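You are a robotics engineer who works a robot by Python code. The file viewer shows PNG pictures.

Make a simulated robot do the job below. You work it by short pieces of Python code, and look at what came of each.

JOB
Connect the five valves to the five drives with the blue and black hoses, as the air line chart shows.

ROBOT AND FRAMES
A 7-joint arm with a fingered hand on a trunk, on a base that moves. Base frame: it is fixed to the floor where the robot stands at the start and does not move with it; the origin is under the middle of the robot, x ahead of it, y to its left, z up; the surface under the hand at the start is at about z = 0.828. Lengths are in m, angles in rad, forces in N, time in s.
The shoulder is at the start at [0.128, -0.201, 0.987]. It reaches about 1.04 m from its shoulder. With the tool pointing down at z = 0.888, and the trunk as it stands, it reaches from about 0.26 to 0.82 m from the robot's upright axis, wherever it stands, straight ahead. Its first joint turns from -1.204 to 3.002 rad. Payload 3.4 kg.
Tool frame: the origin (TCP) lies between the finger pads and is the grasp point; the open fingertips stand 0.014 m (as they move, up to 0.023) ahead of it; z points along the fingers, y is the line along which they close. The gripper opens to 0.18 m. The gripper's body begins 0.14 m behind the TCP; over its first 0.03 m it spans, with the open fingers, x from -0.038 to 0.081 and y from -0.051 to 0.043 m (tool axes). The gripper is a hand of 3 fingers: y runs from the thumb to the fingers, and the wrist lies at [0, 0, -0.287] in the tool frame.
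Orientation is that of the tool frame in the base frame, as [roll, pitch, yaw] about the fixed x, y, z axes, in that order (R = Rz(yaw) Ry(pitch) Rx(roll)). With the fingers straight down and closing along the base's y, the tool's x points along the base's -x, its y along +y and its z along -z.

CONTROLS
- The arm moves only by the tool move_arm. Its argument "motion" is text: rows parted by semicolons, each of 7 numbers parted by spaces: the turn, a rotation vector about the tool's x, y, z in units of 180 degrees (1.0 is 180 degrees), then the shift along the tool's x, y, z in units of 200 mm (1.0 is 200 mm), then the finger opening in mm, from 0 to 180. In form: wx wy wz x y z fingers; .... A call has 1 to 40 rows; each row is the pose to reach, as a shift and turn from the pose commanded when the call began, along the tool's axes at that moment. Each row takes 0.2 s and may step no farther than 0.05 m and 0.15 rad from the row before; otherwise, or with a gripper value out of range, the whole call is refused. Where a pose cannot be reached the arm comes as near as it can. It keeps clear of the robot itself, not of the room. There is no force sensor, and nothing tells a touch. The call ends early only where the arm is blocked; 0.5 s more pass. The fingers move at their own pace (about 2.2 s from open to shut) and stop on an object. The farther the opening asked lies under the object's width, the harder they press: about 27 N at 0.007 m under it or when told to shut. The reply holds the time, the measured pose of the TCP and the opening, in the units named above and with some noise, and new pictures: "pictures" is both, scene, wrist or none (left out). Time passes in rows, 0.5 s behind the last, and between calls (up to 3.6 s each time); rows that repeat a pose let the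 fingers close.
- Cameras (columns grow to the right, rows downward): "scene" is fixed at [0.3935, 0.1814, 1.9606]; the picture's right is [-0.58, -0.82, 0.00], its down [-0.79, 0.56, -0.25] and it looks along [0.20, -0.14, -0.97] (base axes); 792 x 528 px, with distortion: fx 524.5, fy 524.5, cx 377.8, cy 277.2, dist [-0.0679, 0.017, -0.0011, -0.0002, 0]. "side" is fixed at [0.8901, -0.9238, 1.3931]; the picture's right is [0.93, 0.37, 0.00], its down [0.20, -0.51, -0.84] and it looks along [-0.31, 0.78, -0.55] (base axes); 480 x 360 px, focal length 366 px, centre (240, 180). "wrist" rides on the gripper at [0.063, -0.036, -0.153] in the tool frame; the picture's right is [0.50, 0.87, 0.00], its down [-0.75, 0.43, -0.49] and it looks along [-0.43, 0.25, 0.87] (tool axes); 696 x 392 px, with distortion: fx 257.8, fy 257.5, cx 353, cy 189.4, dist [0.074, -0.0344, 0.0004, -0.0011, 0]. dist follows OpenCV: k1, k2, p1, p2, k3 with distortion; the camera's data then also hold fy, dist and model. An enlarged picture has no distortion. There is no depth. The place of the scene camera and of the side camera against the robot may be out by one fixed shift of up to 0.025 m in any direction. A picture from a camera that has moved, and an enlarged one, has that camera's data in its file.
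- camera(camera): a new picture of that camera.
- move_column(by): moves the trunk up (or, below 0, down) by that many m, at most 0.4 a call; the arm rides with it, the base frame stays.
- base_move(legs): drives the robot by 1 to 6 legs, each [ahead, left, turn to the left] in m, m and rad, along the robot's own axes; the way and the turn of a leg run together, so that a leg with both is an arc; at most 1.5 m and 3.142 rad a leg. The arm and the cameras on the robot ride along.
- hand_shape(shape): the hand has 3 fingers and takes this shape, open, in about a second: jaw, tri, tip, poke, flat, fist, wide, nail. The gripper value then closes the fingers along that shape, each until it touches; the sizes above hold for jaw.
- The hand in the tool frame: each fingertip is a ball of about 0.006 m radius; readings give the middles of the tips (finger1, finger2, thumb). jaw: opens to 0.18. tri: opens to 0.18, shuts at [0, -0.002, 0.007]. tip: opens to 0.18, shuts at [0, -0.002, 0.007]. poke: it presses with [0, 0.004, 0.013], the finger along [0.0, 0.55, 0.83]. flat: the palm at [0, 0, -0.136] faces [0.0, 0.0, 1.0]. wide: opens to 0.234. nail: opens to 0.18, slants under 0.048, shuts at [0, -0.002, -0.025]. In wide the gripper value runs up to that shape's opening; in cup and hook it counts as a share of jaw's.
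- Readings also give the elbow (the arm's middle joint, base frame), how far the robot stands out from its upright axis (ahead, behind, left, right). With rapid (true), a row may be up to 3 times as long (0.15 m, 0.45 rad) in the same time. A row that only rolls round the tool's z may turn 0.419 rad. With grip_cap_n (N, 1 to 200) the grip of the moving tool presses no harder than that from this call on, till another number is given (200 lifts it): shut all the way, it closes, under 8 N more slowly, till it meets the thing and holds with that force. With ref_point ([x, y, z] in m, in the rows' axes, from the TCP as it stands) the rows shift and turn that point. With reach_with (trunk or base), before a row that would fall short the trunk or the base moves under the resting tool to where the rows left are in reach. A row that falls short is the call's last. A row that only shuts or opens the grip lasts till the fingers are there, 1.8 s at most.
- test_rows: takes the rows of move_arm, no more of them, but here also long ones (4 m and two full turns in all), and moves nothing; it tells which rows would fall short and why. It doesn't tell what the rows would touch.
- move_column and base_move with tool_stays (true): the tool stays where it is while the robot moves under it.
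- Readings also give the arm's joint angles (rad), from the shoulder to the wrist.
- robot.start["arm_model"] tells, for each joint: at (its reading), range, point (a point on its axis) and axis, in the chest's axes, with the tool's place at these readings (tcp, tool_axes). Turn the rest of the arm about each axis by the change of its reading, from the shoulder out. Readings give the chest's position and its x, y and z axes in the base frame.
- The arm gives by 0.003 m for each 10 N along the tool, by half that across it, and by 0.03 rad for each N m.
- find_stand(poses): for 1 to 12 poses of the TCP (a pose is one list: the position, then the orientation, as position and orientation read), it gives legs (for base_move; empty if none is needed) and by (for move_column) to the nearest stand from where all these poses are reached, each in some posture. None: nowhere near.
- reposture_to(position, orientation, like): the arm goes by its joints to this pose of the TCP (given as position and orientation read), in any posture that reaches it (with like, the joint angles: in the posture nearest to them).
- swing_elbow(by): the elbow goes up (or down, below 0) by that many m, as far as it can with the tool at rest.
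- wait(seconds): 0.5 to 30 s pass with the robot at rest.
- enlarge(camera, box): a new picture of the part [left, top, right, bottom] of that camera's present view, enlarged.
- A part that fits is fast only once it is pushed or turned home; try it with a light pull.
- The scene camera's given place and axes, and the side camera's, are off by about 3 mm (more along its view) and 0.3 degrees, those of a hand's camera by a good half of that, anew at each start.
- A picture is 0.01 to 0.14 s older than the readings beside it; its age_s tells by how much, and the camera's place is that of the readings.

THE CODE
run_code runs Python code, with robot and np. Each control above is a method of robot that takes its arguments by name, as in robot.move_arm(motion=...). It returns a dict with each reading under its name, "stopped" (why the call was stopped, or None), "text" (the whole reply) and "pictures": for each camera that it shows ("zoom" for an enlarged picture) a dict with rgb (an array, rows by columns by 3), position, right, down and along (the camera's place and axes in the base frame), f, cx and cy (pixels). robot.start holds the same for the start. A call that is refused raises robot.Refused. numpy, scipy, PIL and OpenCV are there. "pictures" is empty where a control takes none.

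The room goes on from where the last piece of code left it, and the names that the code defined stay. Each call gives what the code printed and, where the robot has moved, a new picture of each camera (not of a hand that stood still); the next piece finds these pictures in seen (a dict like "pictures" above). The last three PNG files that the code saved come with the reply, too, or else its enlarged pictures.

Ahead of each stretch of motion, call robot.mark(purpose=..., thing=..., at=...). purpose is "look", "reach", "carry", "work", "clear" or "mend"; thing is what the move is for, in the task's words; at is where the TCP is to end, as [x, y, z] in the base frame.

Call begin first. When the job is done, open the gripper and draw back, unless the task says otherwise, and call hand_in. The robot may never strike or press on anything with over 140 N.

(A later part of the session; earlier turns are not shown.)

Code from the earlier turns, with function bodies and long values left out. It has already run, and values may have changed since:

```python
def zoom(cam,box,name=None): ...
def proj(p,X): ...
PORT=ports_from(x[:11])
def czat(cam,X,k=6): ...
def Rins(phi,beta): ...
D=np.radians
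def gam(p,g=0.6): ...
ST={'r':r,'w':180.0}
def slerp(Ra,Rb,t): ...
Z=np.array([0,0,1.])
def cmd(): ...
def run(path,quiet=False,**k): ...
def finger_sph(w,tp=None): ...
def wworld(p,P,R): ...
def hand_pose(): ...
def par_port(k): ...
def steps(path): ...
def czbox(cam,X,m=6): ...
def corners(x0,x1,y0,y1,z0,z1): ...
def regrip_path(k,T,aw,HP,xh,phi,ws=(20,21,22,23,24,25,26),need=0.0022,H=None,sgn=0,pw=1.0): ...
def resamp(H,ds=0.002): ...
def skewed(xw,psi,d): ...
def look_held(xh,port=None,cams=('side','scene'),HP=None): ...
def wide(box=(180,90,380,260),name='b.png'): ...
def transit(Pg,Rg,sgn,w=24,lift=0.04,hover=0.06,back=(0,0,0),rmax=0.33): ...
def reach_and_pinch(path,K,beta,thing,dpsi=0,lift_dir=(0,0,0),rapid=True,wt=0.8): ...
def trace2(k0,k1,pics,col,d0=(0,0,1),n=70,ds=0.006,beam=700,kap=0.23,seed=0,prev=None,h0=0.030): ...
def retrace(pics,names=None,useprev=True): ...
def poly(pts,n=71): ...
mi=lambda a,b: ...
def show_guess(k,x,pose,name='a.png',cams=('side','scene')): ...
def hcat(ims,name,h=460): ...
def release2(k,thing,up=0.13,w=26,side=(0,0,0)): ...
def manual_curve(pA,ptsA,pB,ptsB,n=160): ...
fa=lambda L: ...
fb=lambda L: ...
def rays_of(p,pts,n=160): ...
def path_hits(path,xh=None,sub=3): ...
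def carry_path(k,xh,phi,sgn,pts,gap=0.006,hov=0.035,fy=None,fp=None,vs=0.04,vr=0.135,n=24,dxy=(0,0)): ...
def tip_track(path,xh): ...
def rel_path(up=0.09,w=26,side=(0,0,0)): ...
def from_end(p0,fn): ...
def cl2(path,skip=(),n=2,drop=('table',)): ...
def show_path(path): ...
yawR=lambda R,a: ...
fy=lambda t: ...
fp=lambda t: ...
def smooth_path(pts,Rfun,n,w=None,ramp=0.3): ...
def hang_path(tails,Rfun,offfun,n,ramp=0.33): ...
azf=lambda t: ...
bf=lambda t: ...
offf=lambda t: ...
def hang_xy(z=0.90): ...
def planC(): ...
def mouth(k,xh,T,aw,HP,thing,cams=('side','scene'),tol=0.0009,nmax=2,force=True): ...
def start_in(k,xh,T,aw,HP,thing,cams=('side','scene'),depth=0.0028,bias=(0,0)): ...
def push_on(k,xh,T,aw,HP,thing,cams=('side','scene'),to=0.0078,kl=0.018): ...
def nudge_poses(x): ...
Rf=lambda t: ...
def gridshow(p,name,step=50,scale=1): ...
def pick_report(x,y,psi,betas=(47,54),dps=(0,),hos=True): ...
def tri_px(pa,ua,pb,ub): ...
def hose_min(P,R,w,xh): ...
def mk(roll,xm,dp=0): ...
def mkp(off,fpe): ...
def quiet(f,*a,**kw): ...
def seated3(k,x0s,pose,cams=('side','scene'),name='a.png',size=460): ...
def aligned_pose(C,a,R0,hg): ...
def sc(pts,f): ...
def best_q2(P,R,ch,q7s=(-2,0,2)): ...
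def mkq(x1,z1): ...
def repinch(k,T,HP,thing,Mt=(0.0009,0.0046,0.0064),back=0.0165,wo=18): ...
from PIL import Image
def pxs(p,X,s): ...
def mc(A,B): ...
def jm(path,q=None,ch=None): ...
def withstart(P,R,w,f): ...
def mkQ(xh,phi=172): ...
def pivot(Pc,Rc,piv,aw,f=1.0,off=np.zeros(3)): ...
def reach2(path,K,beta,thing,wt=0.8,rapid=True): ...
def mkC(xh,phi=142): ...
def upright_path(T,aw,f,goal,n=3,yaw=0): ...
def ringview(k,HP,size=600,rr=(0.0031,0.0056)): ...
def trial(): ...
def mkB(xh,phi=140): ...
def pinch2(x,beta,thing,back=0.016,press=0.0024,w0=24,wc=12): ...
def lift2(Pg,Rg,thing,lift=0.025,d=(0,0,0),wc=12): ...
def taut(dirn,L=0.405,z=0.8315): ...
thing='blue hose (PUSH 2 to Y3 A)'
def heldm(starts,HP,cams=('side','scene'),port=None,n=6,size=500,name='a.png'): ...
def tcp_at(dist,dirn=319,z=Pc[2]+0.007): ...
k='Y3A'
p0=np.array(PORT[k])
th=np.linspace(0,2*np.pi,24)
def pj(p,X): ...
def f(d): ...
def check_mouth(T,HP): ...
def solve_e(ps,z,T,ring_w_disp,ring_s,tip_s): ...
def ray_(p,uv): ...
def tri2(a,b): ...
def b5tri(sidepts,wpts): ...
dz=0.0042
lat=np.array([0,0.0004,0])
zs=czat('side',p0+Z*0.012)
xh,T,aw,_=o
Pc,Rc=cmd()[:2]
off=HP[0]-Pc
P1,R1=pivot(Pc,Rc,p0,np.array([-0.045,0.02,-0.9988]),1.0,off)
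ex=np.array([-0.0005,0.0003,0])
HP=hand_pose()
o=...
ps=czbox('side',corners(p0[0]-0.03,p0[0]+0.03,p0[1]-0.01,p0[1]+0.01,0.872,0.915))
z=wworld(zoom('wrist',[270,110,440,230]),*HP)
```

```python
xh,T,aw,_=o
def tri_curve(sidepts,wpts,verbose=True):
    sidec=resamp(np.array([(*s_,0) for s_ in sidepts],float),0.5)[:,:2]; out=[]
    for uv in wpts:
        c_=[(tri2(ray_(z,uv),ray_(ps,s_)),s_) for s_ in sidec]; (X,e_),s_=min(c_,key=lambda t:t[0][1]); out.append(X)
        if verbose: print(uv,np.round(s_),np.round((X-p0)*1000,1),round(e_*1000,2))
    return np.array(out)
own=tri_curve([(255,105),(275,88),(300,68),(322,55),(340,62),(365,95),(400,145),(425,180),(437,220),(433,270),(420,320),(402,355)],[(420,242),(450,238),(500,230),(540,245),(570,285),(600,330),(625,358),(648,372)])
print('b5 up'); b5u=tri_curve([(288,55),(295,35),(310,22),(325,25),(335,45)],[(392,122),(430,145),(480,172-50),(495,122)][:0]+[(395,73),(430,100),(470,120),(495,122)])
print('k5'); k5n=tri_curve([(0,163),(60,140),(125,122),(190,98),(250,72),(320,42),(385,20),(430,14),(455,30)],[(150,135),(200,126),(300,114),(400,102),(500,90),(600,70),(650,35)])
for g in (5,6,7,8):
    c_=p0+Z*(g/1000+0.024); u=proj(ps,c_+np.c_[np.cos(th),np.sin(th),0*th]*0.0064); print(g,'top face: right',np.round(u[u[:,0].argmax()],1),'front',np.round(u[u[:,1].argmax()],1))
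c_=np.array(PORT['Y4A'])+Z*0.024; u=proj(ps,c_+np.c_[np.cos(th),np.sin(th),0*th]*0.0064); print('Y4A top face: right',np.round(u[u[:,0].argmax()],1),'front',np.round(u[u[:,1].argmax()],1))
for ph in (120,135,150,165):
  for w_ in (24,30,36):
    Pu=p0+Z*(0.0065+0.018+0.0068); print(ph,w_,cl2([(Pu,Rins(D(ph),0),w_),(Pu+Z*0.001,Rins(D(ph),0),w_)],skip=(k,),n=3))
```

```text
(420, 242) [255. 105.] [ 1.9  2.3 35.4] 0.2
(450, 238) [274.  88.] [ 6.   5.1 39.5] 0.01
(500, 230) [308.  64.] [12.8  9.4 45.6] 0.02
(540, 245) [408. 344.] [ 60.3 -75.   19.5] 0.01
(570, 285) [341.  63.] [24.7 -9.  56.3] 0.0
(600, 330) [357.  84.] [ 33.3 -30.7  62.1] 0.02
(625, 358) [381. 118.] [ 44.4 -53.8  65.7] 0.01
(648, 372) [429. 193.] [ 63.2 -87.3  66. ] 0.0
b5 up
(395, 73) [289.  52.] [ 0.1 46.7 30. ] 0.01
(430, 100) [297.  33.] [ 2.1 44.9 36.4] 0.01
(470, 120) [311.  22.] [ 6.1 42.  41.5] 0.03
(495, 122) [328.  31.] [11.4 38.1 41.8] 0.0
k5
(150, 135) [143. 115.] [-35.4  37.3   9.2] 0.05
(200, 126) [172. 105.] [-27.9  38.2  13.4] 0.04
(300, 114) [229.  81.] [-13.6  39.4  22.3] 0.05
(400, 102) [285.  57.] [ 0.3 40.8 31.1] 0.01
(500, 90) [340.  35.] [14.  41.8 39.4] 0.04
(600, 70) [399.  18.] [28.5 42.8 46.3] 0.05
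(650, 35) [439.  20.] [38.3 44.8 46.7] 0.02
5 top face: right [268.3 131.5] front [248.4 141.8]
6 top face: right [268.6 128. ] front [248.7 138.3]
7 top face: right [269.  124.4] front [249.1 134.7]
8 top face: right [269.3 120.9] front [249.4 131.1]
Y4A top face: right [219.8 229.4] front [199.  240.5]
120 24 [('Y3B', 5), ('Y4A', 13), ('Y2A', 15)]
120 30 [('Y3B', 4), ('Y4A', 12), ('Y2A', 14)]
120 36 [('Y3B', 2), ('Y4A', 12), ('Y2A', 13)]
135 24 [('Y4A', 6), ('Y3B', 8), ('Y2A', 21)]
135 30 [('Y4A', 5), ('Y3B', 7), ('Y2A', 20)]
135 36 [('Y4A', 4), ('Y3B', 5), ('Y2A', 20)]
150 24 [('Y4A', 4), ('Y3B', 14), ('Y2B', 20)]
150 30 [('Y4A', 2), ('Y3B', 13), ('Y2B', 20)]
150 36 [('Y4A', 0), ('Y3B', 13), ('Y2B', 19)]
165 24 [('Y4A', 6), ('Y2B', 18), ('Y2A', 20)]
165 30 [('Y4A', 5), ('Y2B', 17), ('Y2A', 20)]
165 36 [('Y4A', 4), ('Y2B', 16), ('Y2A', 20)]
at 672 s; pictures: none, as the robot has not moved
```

```python
Hown=p0+np.array([[0,0,36],[6,5,39.5],[12.8,9.4,45.6],[19,3,52],[24.7,-9,56.3],[33.3,-30.7,62],[44.4,-53.8,65.7],[63,-87,66]])/1000
Tn=p0-Z*0.0066; awn=np.array([-0.025,0.015,-0.9996])
print(np.round(ST['free_off'][0]*1000,1))
for ph in (130,138,146):
    out=regrip_path(k,Tn,awn,HP,xh,D(ph),ws=(24,26,28,30),H=Hown,pw=1.3,hg=0.018)
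    print(ph,type(out),len(out))
    pth=out[0] if isinstance(out,tuple) else out
    show_path(pth); print(cl2(pth,skip=(k,),n=4))
```

```text
[ 0.4 -0.1 -1.2]
w 24 plug clear [2.8 3.  3.4 3.9 4.5 4.9 5.6]
hose [10.8, 8.6, 7.1, 6.6, 7.2, 8.3, 10.2]
130 <class 'list'> 7
0 [0.666 0.004 0.897] az 136 tilt 42 24
1 [0.667 0.004 0.9  ] az 136 tilt 35 24
2 [0.668 0.003 0.902] az 135 tilt 28 24
3 [0.669 0.001 0.905] az 134 tilt 21 24
4 [0.671 0.    0.907] az 133 tilt 14 24
5 [ 0.672 -0.001  0.909] az 132 tilt 7 24
6 [ 0.673 -0.003  0.91 ] az 130 tilt 0 24
[('valves', 4), ('Y3B', 6), ('Y4A', 8), ('Y2A', 15)]
w 24 plug clear [2.8 3.  3.4 3.8 4.5 4.9 5.6]
hose [10.8, 8.6, 7.1, 6.6, 6.8, 7.6, 9.6]
138 <class 'list'> 7
0 [0.666 0.004 0.897] az 136 tilt 42 24
1 [0.667 0.004 0.9  ] az 136 tilt 35 24
2 [0.668 0.003 0.902] az 137 tilt 28 24
3 [0.669 0.001 0.905] az 137 tilt 21 24
4 [ 0.67  -0.     0.907] az 137 tilt 14 24
5 [ 0.672 -0.002  0.909] az 138 tilt 7 24
6 [ 0.673 -0.003  0.91 ] az 138 tilt 0 24
[('valves', 4), ('Y4A', 5), ('Y3B', 9), ('Y2A', 15)]
w 24 plug clear [2.8 3.  3.4 3.9 4.5 5.  5.6]
hose [10.8, 8.7, 7.2, 6.6, 6.6, 7.1, 8.8]
146 <class 'list'> 7
0 [0.666 0.004 0.897] az 136 tilt 42 24
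1 [0.667 0.004 0.9  ] az 137 tilt 35 24
2 [0.668 0.002 0.902] az 138 tilt 28 24
3 [0.669 0.001 0.905] az 140 tilt 21 24
4 [ 0.67  -0.     0.907] az 141 tilt 14 24
5 [ 0.672 -0.002  0.909] az 143 tilt 7 24
6 [ 0.673 -0.003  0.91 ] az 146 tilt 0 24
[('valves', 4), ('Y4A', 4), ('Y3B', 12), ('Y2A', 15)]
at 672 s; pictures: none, as the robot has not moved
```

```python
pth=regrip_path(k,Tn,awn,HP,xh,D(135),ws=(26,),H=Hown,pw=1.3,hg=0.018)
wl=[22,24,26,28,29,29,29]; pth=[(P_,R_,w_) for (P_,R_,_),w_ in zip(pth,wl)]
print(cl2(pth,skip=(k,),n=4),steps(pth).max(0)); S=jm(pth)
robot.mark(purpose='reach',thing=thing,at=list(map(float,pth[-1][0])))
r=run(pth,grip_cap_n=5)
HP2=hand_pose()
xs=seated3(k,[(g_,tx,ty,0,0) for g_ in (0.0055,0.0075) for tx,ty in ((0,0),(0.04,0),(-0.04,0))],HP2,size=500)
ps=czbox('side',corners(p0[0]-0.04,p0[0]+0.04,p0[1]-0.01,p0[1]+0.01,0.872,0.935)); gridshow(ps,'b.png',scale=2.2)
z=wworld(zoom('wrist',[250,90,460,260]),*HP2); gridshow(z,'c.png',scale=2)
```

```text
w 26 plug clear [3.7 3.9 4.3 4.8 5.5 5.9 6.6]
hose [11.0, 8.9, 7.5, 7.1, 7.4, 8.5, 10.6]
[('valves', 5), ('Y4A', 5), ('Y3B', 7), ('Y2A', 15)] [0.003 0.126 0.126]
min margins [1.24 0.85 0.42 0.74 0.7  0.52 1.29] err 0.0 max dq 0.14
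t 674.4 pos [0.6751, -0.0041, 0.9089] ori [3.141, -0.004, 0.783] w 0.0292 stopped None
 tips [[0.0178, 0.0115, 0.008], [-0.018, 0.0103, 0.0065], [0.0, -0.0212, 0.007]] 
 q [1.709, 0.738, -2.005, 1.429, -1.431, 1.232, -1.695] elbow [0.424, -0.2307, 1.315] chest [0.1022, 0.1985, 1.2885]
 err mm [ 1.8 -1.4 -0.7] cam [ 2.3 -0.2 -1.5] rad [ 0.002 -0.003 -0.002]
Y3A gap mm 4.9 tilt [-0.038 -0.014] off [0.4 0.4] ['side', 'scene'] [(50, 27), (30, 20), (57, 42)] others [(75, [0.005, -0.038, -0.014]), (72, [0.005, -0.04, -0.019]), (51, [0.005, 0.008, 0.003]), (47, [0.005, 0.075, -0.005])]
at 674 s; pictures: scene, wrist, side, a.png, b.png, c.png
```

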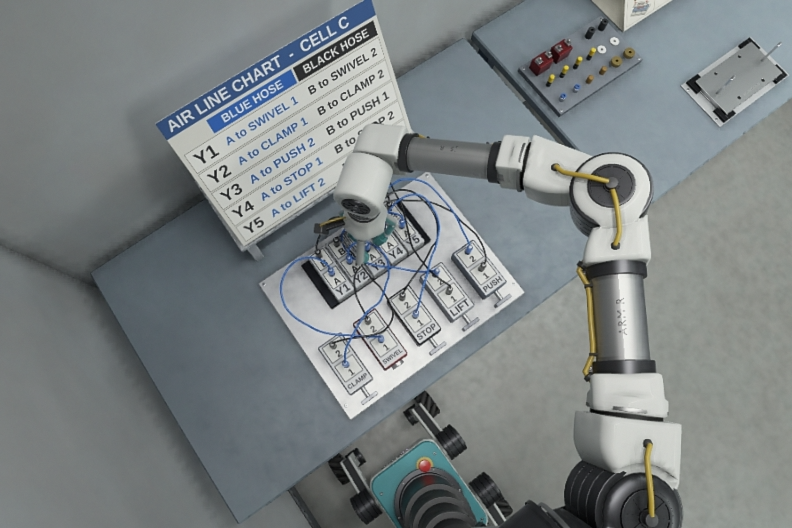

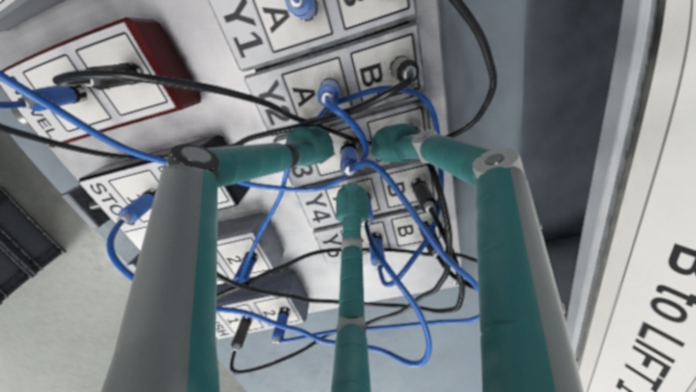

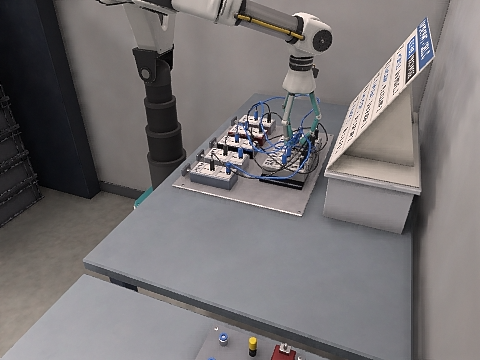

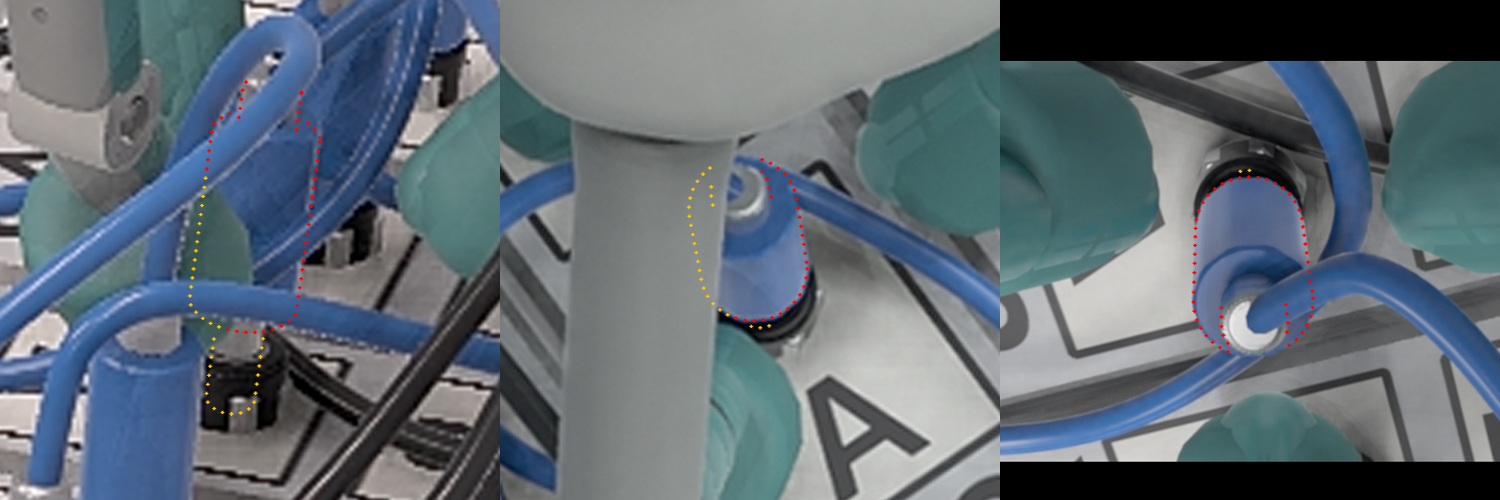

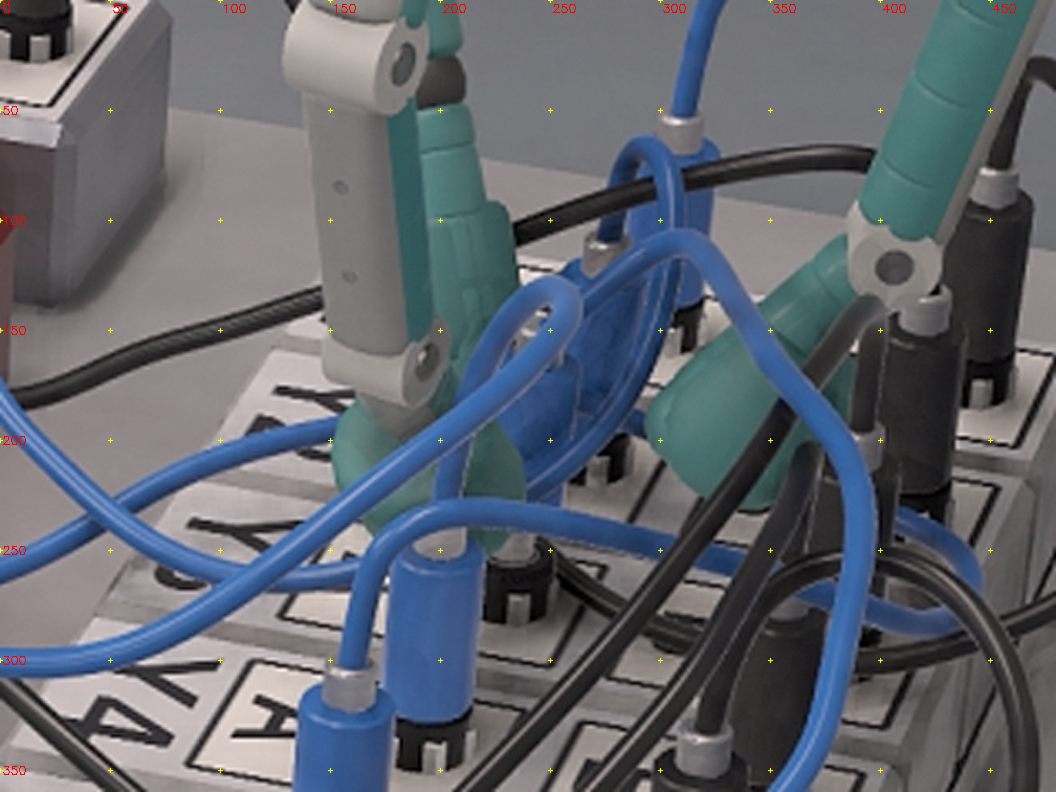

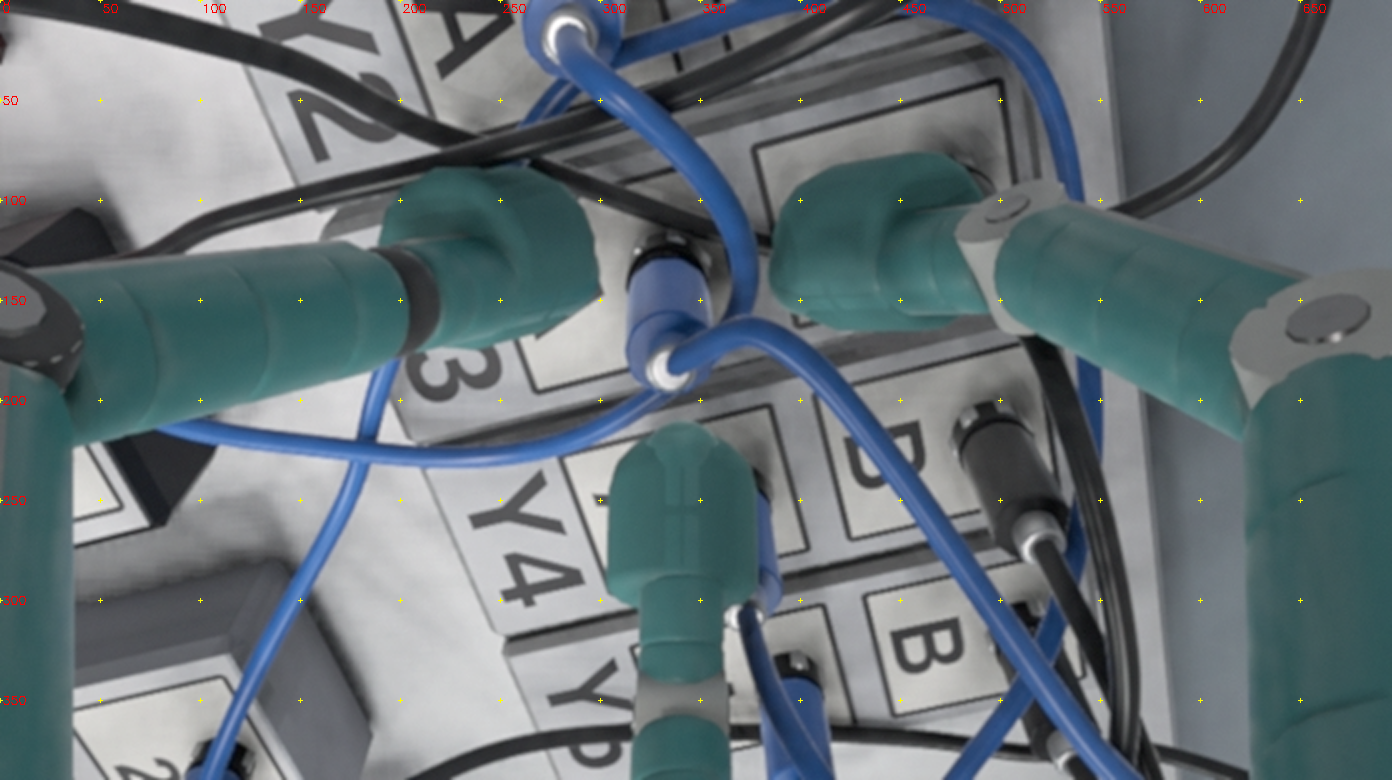

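```python
b5a=tri_curve([(277,108),(282,80),(292,66),(303,75),(307,100),(303,140),(293,175),(272,202),(240,223),(200,246),(165,259),(120,264),(80,252),(40,222),(0,177)],[(285,22),(310,48),(340,75),(362,105),(372,135),(368,157),(325,200),(300,213),(260,227),(220,229),(170,226),(120,220),(85,213)])
print('own'); own=tri_curve([(248,148),(262,138),(285,122),(305,108),(320,112),(335,135),(355,170),(380,200),(390,235),(390,280),(380,325),(355,358)],[(337,182),(355,170),(372,165),(400,180),(430,215),(470,270),(510,325),(555,380)])
print('tips',np.round((np.array(ST['r']['fingertips'])@HP2[1].T+HP2[0]-p0)*1000,1))
S_,rr_=finger_sph(29); Xs=S_@HP2[1].T+HP2[0]-p0
for i in list(range(0,20,2)): print(np.round(Xs[i]*1000,1),np.round(Xs[45+i]*1000,1),round(rr_[i]*1000,1))
```

```text
(285, 22) [278. 105.] [ 1.1 45.2 30.7] 0.01
(310, 48) [296.  69.] [ 6.9 40.7 46.3] 0.01
(340, 75) [305.  86.] [11.8 32.7 45.1] 0.01
(362, 105) [306. 106.] [14.8 23.6 42.4] 0.01
(372, 135) [306.  96.] [15.6 17.8 48.7] 0.01
(368, 157) [271. 203.] [11.4  0.3 19. ] 0.01
(325, 200) [199. 246.] [ -6.7 -15.4   7.8] 0.04
(300, 213) [162. 259.] [-17.  -20.1   3.4] 0.05
(260, 227) [111. 261.] [-32.7 -22.9   0.9] 0.06
(220, 229) [ 73. 247.] [-46.3 -19.6   1.7] 0.06
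(170, 226) [ 37. 218.] [-60.9 -12.2   5.5] 0.07
(120, 220) [  8. 186.] [-73.7  -3.5  10.5] 0.0
(85, 213) [  0. 177.] [-80.3   2.6  11.2] 4.94
own
(337, 182) [250. 147.] [ 2.5  2.3 35.8] 0.04
(355, 170) [274. 130.] [ 8.7  6.7 40.8] 0.02
(372, 165) [292. 117.] [13.5  8.7 45.1] 0.0
(400, 180) [310. 109.] [19.5  5.3 50.4] 0.01
(430, 215) [320. 112.] [24.7 -3.9 54.5] 0.01
(470, 270) [330. 127.] [ 31.3 -20.   57.9] 0.04
(510, 325) [341. 145.] [ 38.3 -37.3  61.2] 0.01
(555, 380) [356. 172.] [ 47.3 -57.2  63.6] 0.02
tips [[ 23.    3.9  22. ]
 [ -3.2 -20.5  23.4]
 [-12.7  14.5  22.9]]
[22.1  4.7 23.2] [ -3.1 -20.3  23.1] 6.0
[26.   5.8 27.8] [ -4.2 -24.3  27.7] 6.0
[30.   6.8 32.5] [ -5.2 -28.3  32.3] 6.0
[33.9  7.8 37.1] [ -6.3 -32.2  36.9] 6.0
[37.9  8.9 41.7] [ -7.4 -36.2  41.5] 6.0
[41.8  9.9 46.3] [ -8.5 -40.2  46. ] 6.0
[45.8 11.  50.9] [ -9.6 -44.2  50.6] 6.0
[46.8 11.2 54.3] [ -9.9 -45.2  53.9] 7.0
[48.8 11.7 60.9] [-10.4 -47.2  60.5] 7.0
[50.7 12.2 67.5] [-11.  -49.2  67.2] 7.0
at 674 s; pictures: none, as the robot has not moved
```

```python
o_,d_=ray_(z,(332.5,185)); ctop=o_+d_*((p0[2]+0.0352-o_[2])/d_[2]); print('collar top',np.round((ctop-p0)*1000,1))
C_,a_=par_port(k)(xs); top=C_-a_*0.024; print('body top',np.round((top-p0)*1000,1),'hand',np.round((HP2[0]-p0)*1000,1))
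Pc,Rc=cmd()[:2]; off=HP2[0]-Pc
tgt=np.r_[(ctop[:2]+top[:2])/2,p0[2]+0.0425]; Rn=Rins(D(123),0)
Pn=tgt-off*np.array([0.7,0.7,0.7]); print(np.round((Pn-Pc)*1000,1))
pth=[(Pc+(Pn-Pc)*0.5,slerp(Rc,Rn,0.5),28),(Pn,Rn,21),(Pn,Rn,9)]
print(steps(pth).max(0),cl2(pth+[(Pn-Z*0.009,Rn,9)],skip=(k,),n=4))
robot.mark(purpose='reach',thing=thing,at=list(map(float,Pn)))
r=run(pth,grip_cap_n=20)
HP2=hand_pose()
xs=seated3(k,[(g_,tx,ty,0,0) for g_ in (0.005,) for tx,ty in ((0,0),(-0.04,0))],HP2,size=500)
ps=czbox('side',corners(p0[0]-0.04,p0[0]+0.04,p0[1]-0.01,p0[1]+0.01,0.872,0.935)); gridshow(ps,'b.png',scale=2.2)
z=wworld(zoom('wrist',[290,120,410,200]),*HP2); gridshow(z,'c.png',scale=2)
print('tips',np.round((np.array(ST['r']['fingertips'])@HP2[1].T+HP2[0]-p0)*1000,1))
```

```text
collar top [ 1.1  1.5 35.2]
body top [ 1.5  0.8 28.9] hand [ 2.3 -0.6 30. ]
[-0.3  1.6 12.2]
[0.006 0.105 0.   ] [('Y3B', 9), ('Y4A', 11), ('Y2A', 19), ('valves', 30)]
t 676.2 pos [0.6748, -0.0004, 0.9203] ori [-3.14, -0.003, 0.579] w 0.0099 stopped None
 tips [[0.0068, 0.0034, 0.0067], [-0.0084, 0.0037, 0.0062], [0.0, -0.0084, 0.0054]] 
 q [1.726, 0.74, -2.002, 1.44, -1.422, 1.25, -1.487] elbow [0.4216, -0.2322, 1.3166] chest [0.1021, 0.1984, 1.2885]
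 err mm [ 1.8  0.8 -1.5] cam [ 0.7 -0.4 -1.6] rad [ 0.003 -0.002  0.003]
Y3A gap mm 4.6 tilt [-0.064 -0.013] off [-1.1  0.9] ['side', 'scene'] [(40, 16), (9, 4), (8, 6)] others [(17, [0.005, -0.064, -0.013]), (15, [0.005, -0.023, 0.038])]
tips [[ 8.8  2.8 35. ]
 [-3.8 -5.8 35.5]
 [-3.4  9.  36.3]]
at 676 s; pictures: scene, wrist, side, a.png, b.png, c.png
```

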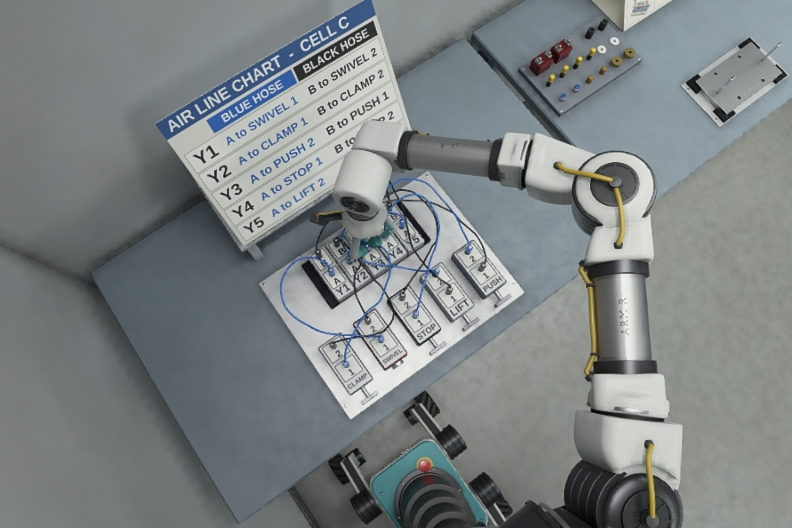

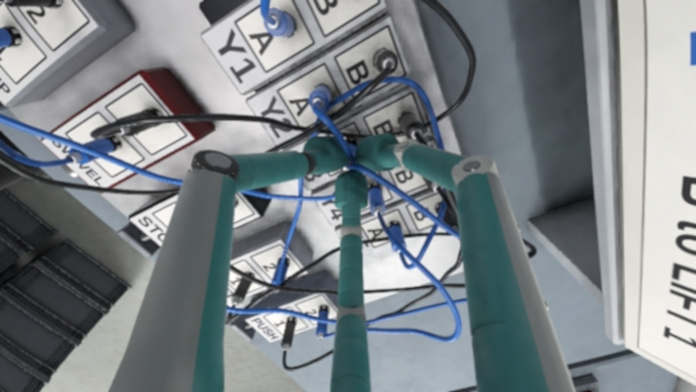

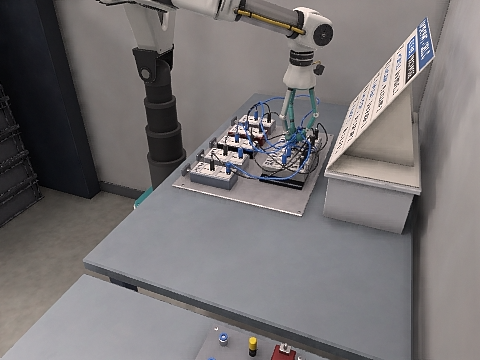

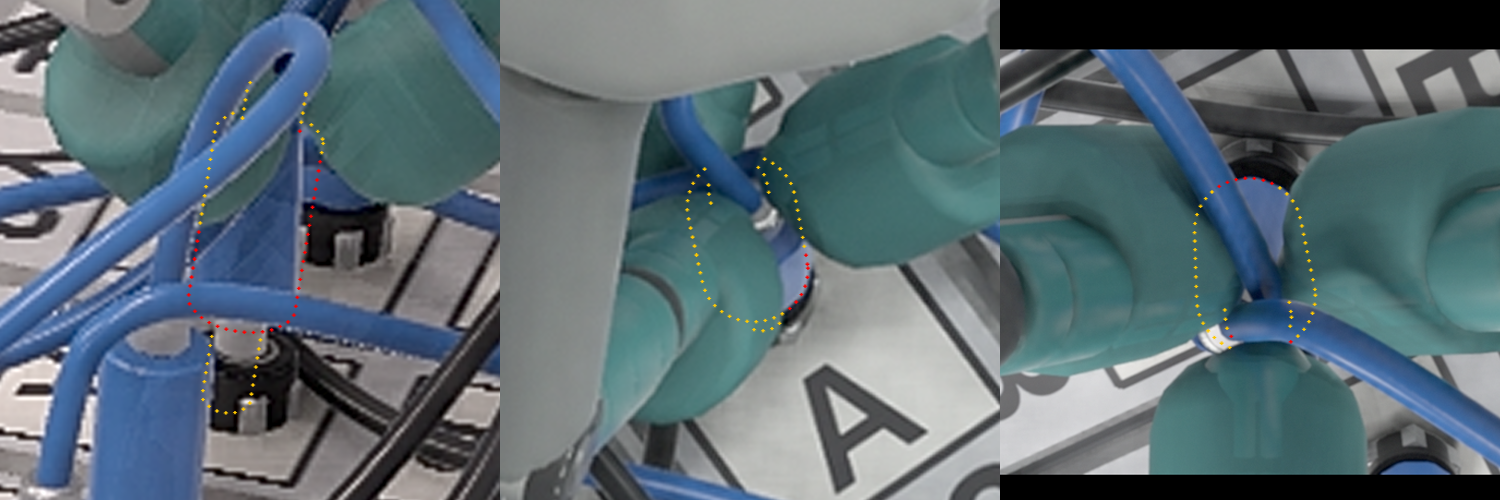

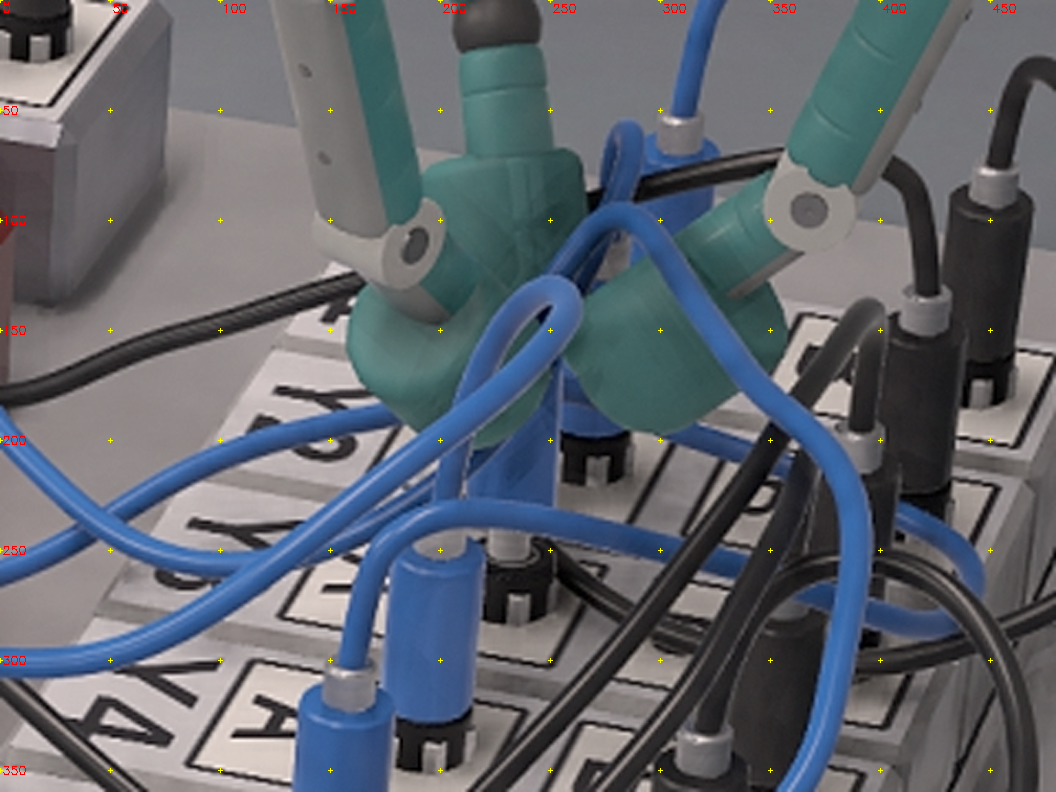

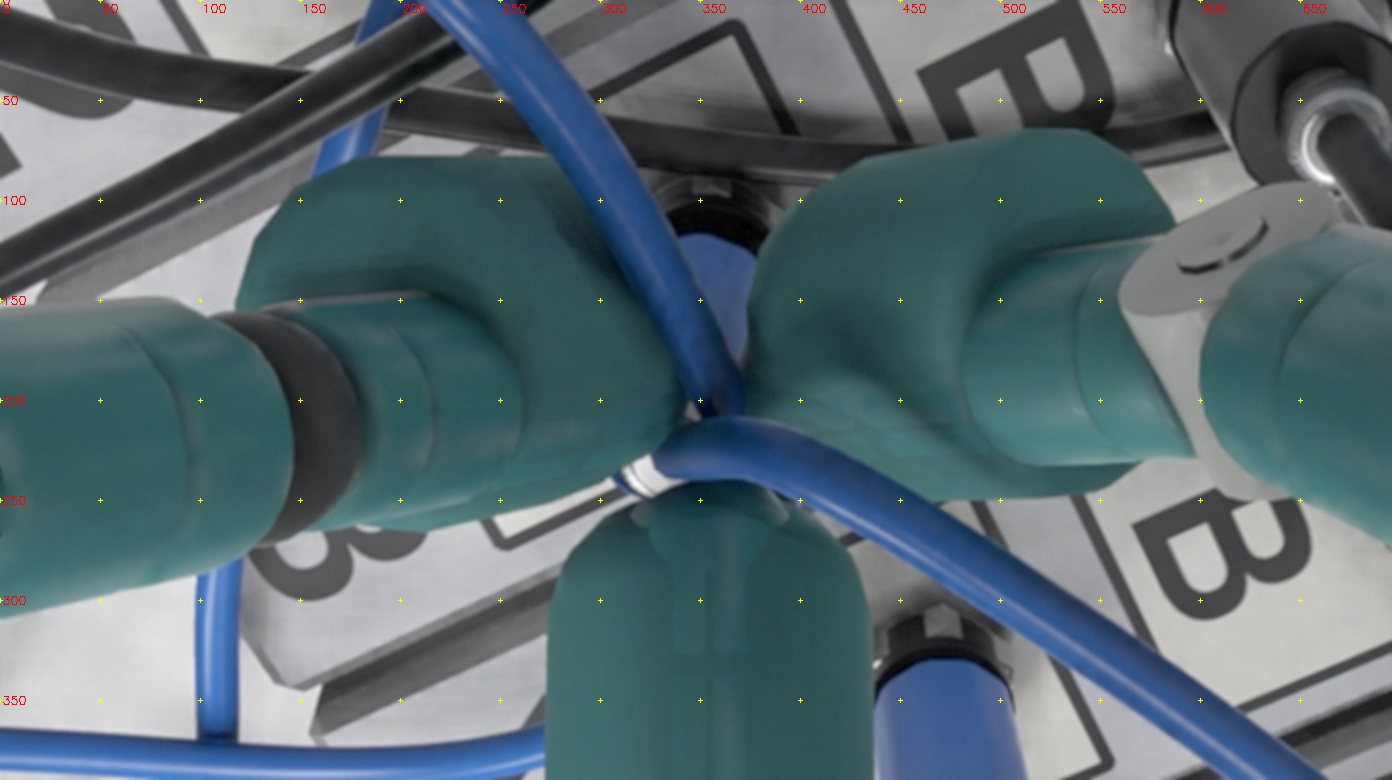

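```python
Pc,Rc=cmd()[:2]; Rn=Rins(D(135),0); Pn=Pc+Z*0.007
pth=[(Pc+Z*0.001,slerp(Rc,Rn,0.2),22),(Pc+Z*0.004,slerp(Rc,Rn,0.6),32),(Pn,Rn,35)]
print(steps(pth).max(0),cl2(pth,skip=(k,),n=4))
robot.mark(purpose='mend',thing='blue hose (CLAMP 1 to Y2 A), caught at the fingertips',at=list(map(float,Pn)))
r=run(pth,grip_cap_n=5)
HP2=hand_pose()
xs=seated3(k,[(g_,tx,ty,0,0) for g_ in (0.005,) for tx,ty in ((0,0),(-0.04,0),(0.04,0))],HP2,size=500)
ps=czbox('side',corners(p0[0]-0.04,p0[0]+0.04,p0[1]-0.01,p0[1]+0.01,0.872,0.955)); gridshow(ps,'b.png',scale=2.2)
z=wworld(zoom('wrist',[230,80,480,280]),*HP2); gridshow(z,'c.png',scale=2)
print('tips',np.round((np.array(ST['r']['fingertips'])@HP2[1].T+HP2[0]-p0)*1000,1))
```

```text
[0.003 0.084 0.   ] [('Y3B', 15), ('Y4A', 16), ('Y2A', 20), ('Y2B', 33)]
t 677.6 pos [0.6736, -0.0014, 0.9269] ori [3.141, -0.005, 0.779] w 0.0343 stopped None
 tips [[0.0201, 0.012, 0.0065], [-0.0215, 0.0118, 0.0067], [-0.0004, -0.0235, 0.0068]] 
 q [1.728, 0.745, -1.984, 1.445, -1.428, 1.269, -1.686] elbow [0.421, -0.2347, 1.3177] chest [0.1022, 0.1984, 1.2885]
 err mm [ 0.6 -0.2 -1.9] cam [ 2.2 -0.2 -1.3] rad [ 0.003 -0.004 -0.006]
Y3A gap mm 4.9 tilt [0.03  0.039] off [-0.1  0.8] ['side', 'scene'] [(53, 23), (34, 19), (57, 23)] others [(41, [0.005, 0.03, 0.039]), (36, [0.005, -0.075, -0.015]), (35, [0.005, -0.001, 0.031])]
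tips [[ 24.    7.2  42.2]
 [ -5.8 -21.9  41.8]
 [-15.5  18.1  41.8]]
at 678 s; pictures: scene, wrist, side, a.png, b.png, c.png
```

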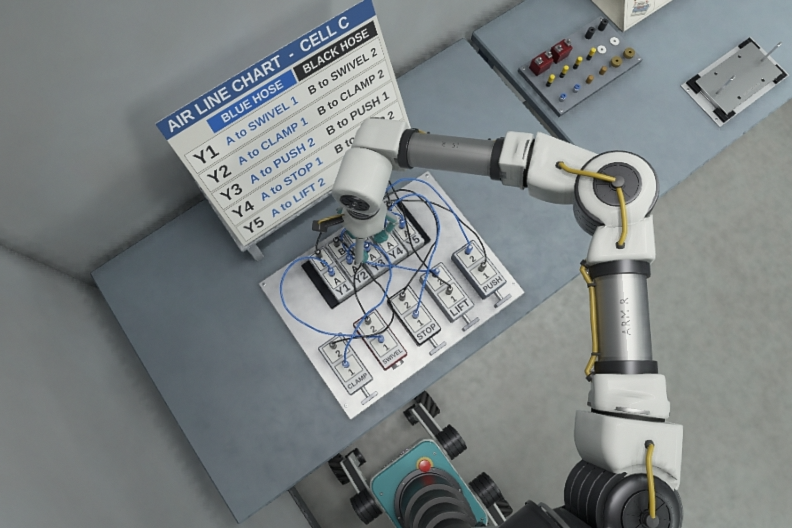

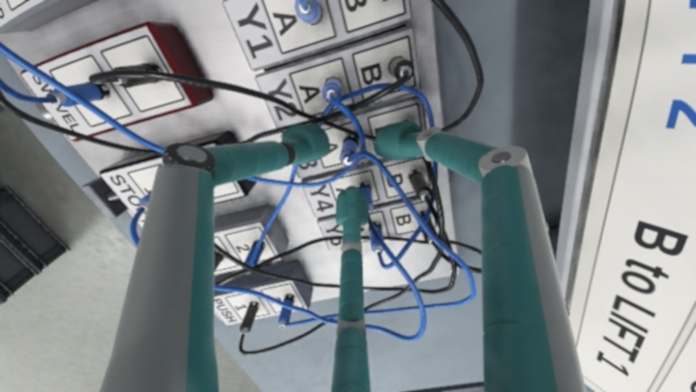

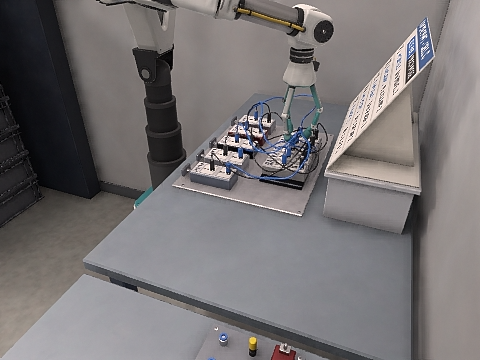

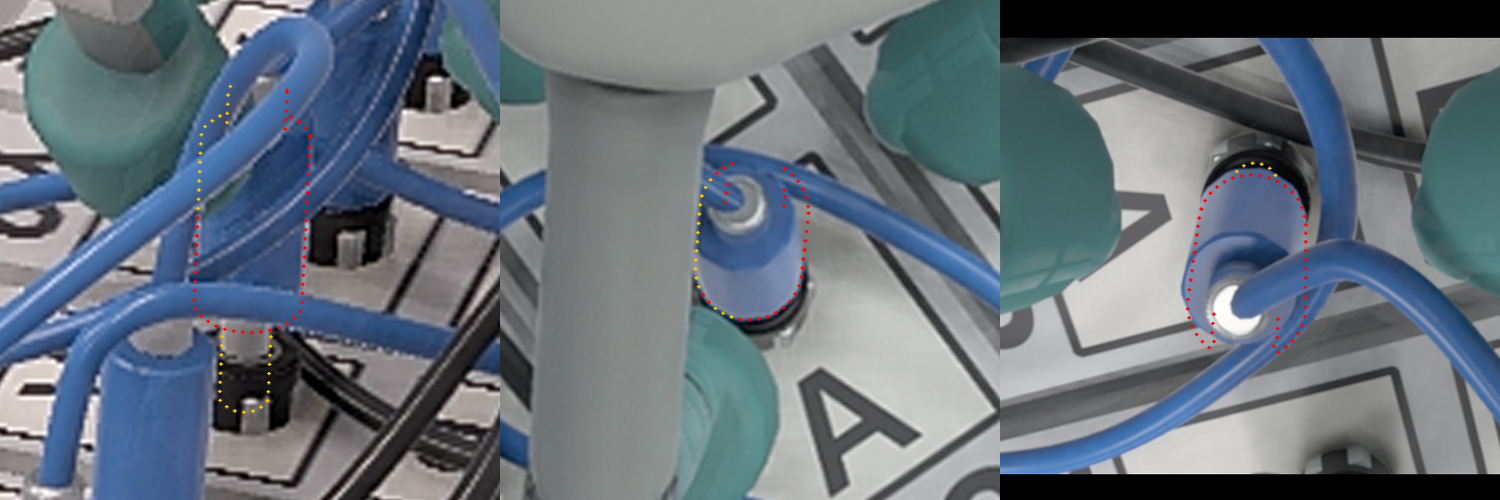

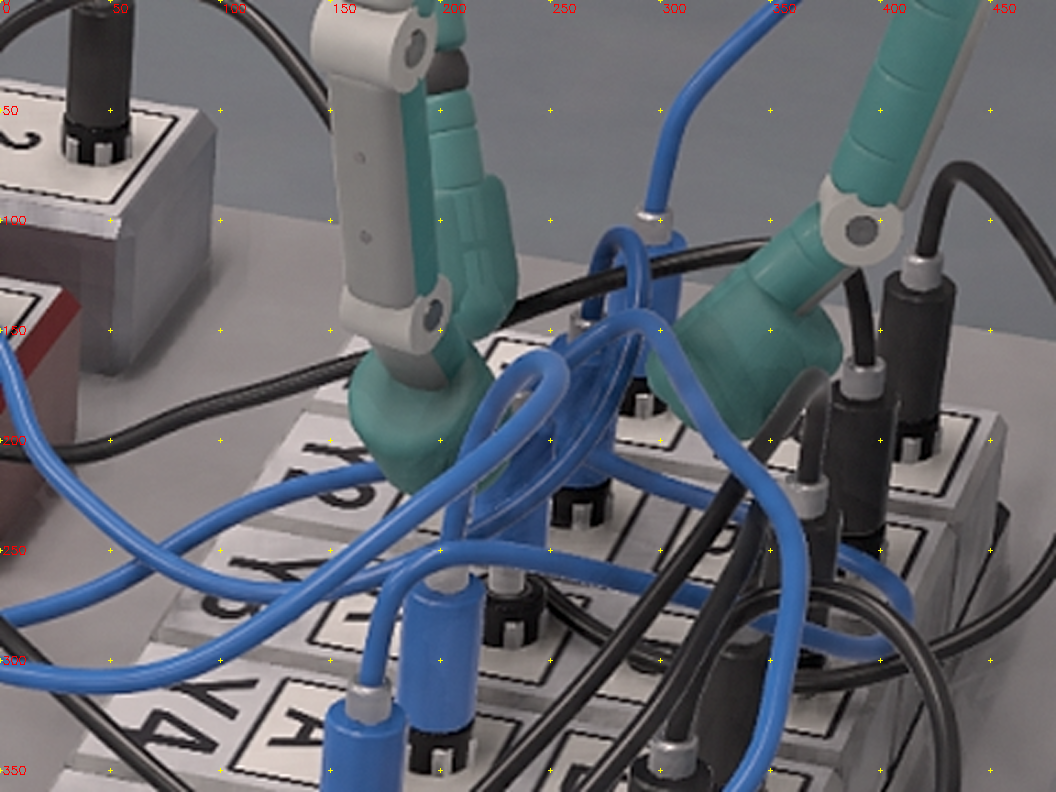

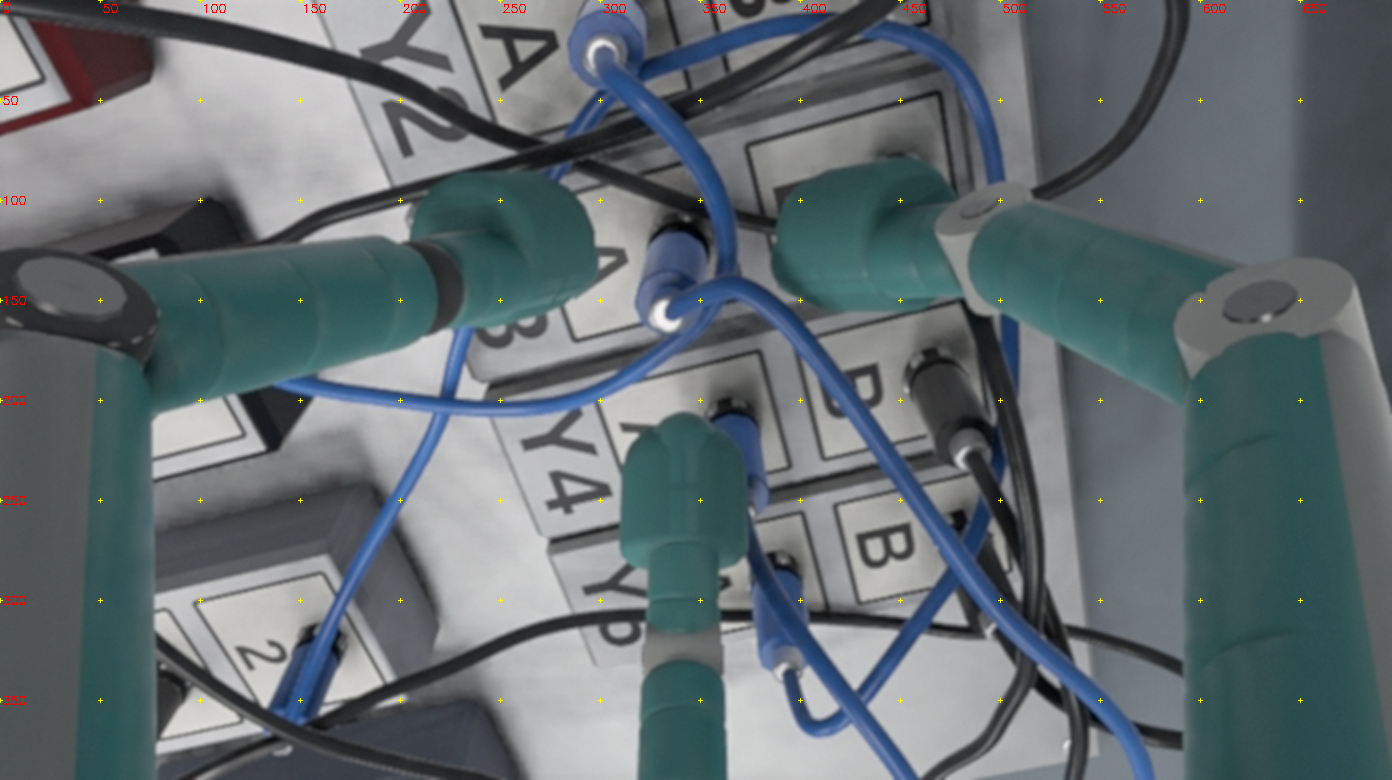

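```python
sp=[(268,146),(271,120),(280,104),(289,115),(291,140),(288,165),(278,190),(262,212),(240,230),(213,244),(185,256),(150,268),(120,269),(85,260),(50,238),(15,200),(2,152)]
sidec=resamp(np.array([(*s_,0) for s_ in sp],float),0.25)[:,:2]
wp=[(304,28),(318,45),(335,62),(350,83),(360,103),(364,122),(362,140),(355,158),(340,173),(320,188),(300,198),(270,204),(230,203),(190,199),(150,193)]
for uv in wp:
    c_=np.array([[*tri2(ray_(z,uv),ray_(ps,s_))[0],tri2(ray_(z,uv),ray_(ps,s_))[1]] for s_ in sidec]); e_=c_[:,3]
    loc=[i for i in range(1,len(e_)-1) if e_[i]<=e_[i-1] and e_[i]<e_[i+1] and e_[i]<0.0015]
    print(uv,[(np.round(sidec[i]).tolist(),np.round((c_[i,:3]-p0)*1000,1).tolist(),round(e_[i]*1000,1)) for i in loc])
pc_=czbox('scene',corners(p0[0]-0.05,p0[0]+0.05,p0[1]-0.05,p0[1]+0.05,0.875,0.94)); gridshow(pc_,'a.png',scale=1.6)
```

```text
(304, 28) [([280.0, 105.0], [3.2, 48.5, 44.7], np.float64(0.0)), ([252.0, 220.0], [-2.1, 42.1, -1.7], np.float64(0.0))]
(318, 45) [([284.0, 109.0], [5.9, 42.9, 45.8], np.float64(0.0)), ([260.0, 214.0], [1.9, 35.8, 4.7], np.float64(0.0))]
(335, 62) [([289.0, 118.0], [9.4, 36.7, 45.5], np.float64(0.0)), ([272.0, 199.0], [7.1, 30.2, 14.8], np.float64(0.0))]
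(350, 83) [([290.0, 133.0], [12.0, 28.8, 43.3], np.float64(0.0)), ([279.0, 187.0], [10.8, 23.6, 23.4], np.float64(0.0))]
(360, 103) [([291.0, 136.0], [13.5, 22.3, 45.2], np.float64(0.0)), ([281.0, 182.0], [12.7, 17.3, 28.9], np.float64(0.0))]
(364, 122) [([290.0, 124.0], [13.5, 18.2, 51.9], np.float64(0.0)), ([275.0, 195.0], [12.3, 9.7, 27.1], np.float64(0.0))]
(362, 140) [([285.0, 110.0], [11.9, 15.2, 58.5], np.float64(0.0)), ([261.0, 213.0], [9.6, 1.6, 23.0], np.float64(0.0))]
(355, 158) [([271.0, 120.0], [8.3, 9.3, 56.6], np.float64(0.2)), ([242.0, 228.0], [4.9, -6.2, 19.6], np.float64(0.0))]
(340, 173) [([216.0, 243.0], [-3.0, -12.7, 15.2], np.float64(0.0))]
(320, 188) [([182.0, 257.0], [-13.6, -19.3, 10.4], np.float64(0.0))]
(300, 198) [([149.0, 268.0], [-24.2, -23.7, 6.1], np.float64(0.0))]
(270, 204) [([111.0, 267.0], [-38.4, -24.0, 3.9], np.float64(0.0))]
(230, 203) [([72.0, 252.0], [-55.3, -18.7, 4.2], np.float64(0.0))]
(190, 199) [([41.0, 228.0], [-70.0, -10.8, 7.4], np.float64(0.0))]
(150, 193) [([16.0, 201.0], [-82.9, -1.8, 11.9], np.float64(0.0))]
at 678 s; pictures: a.png
```

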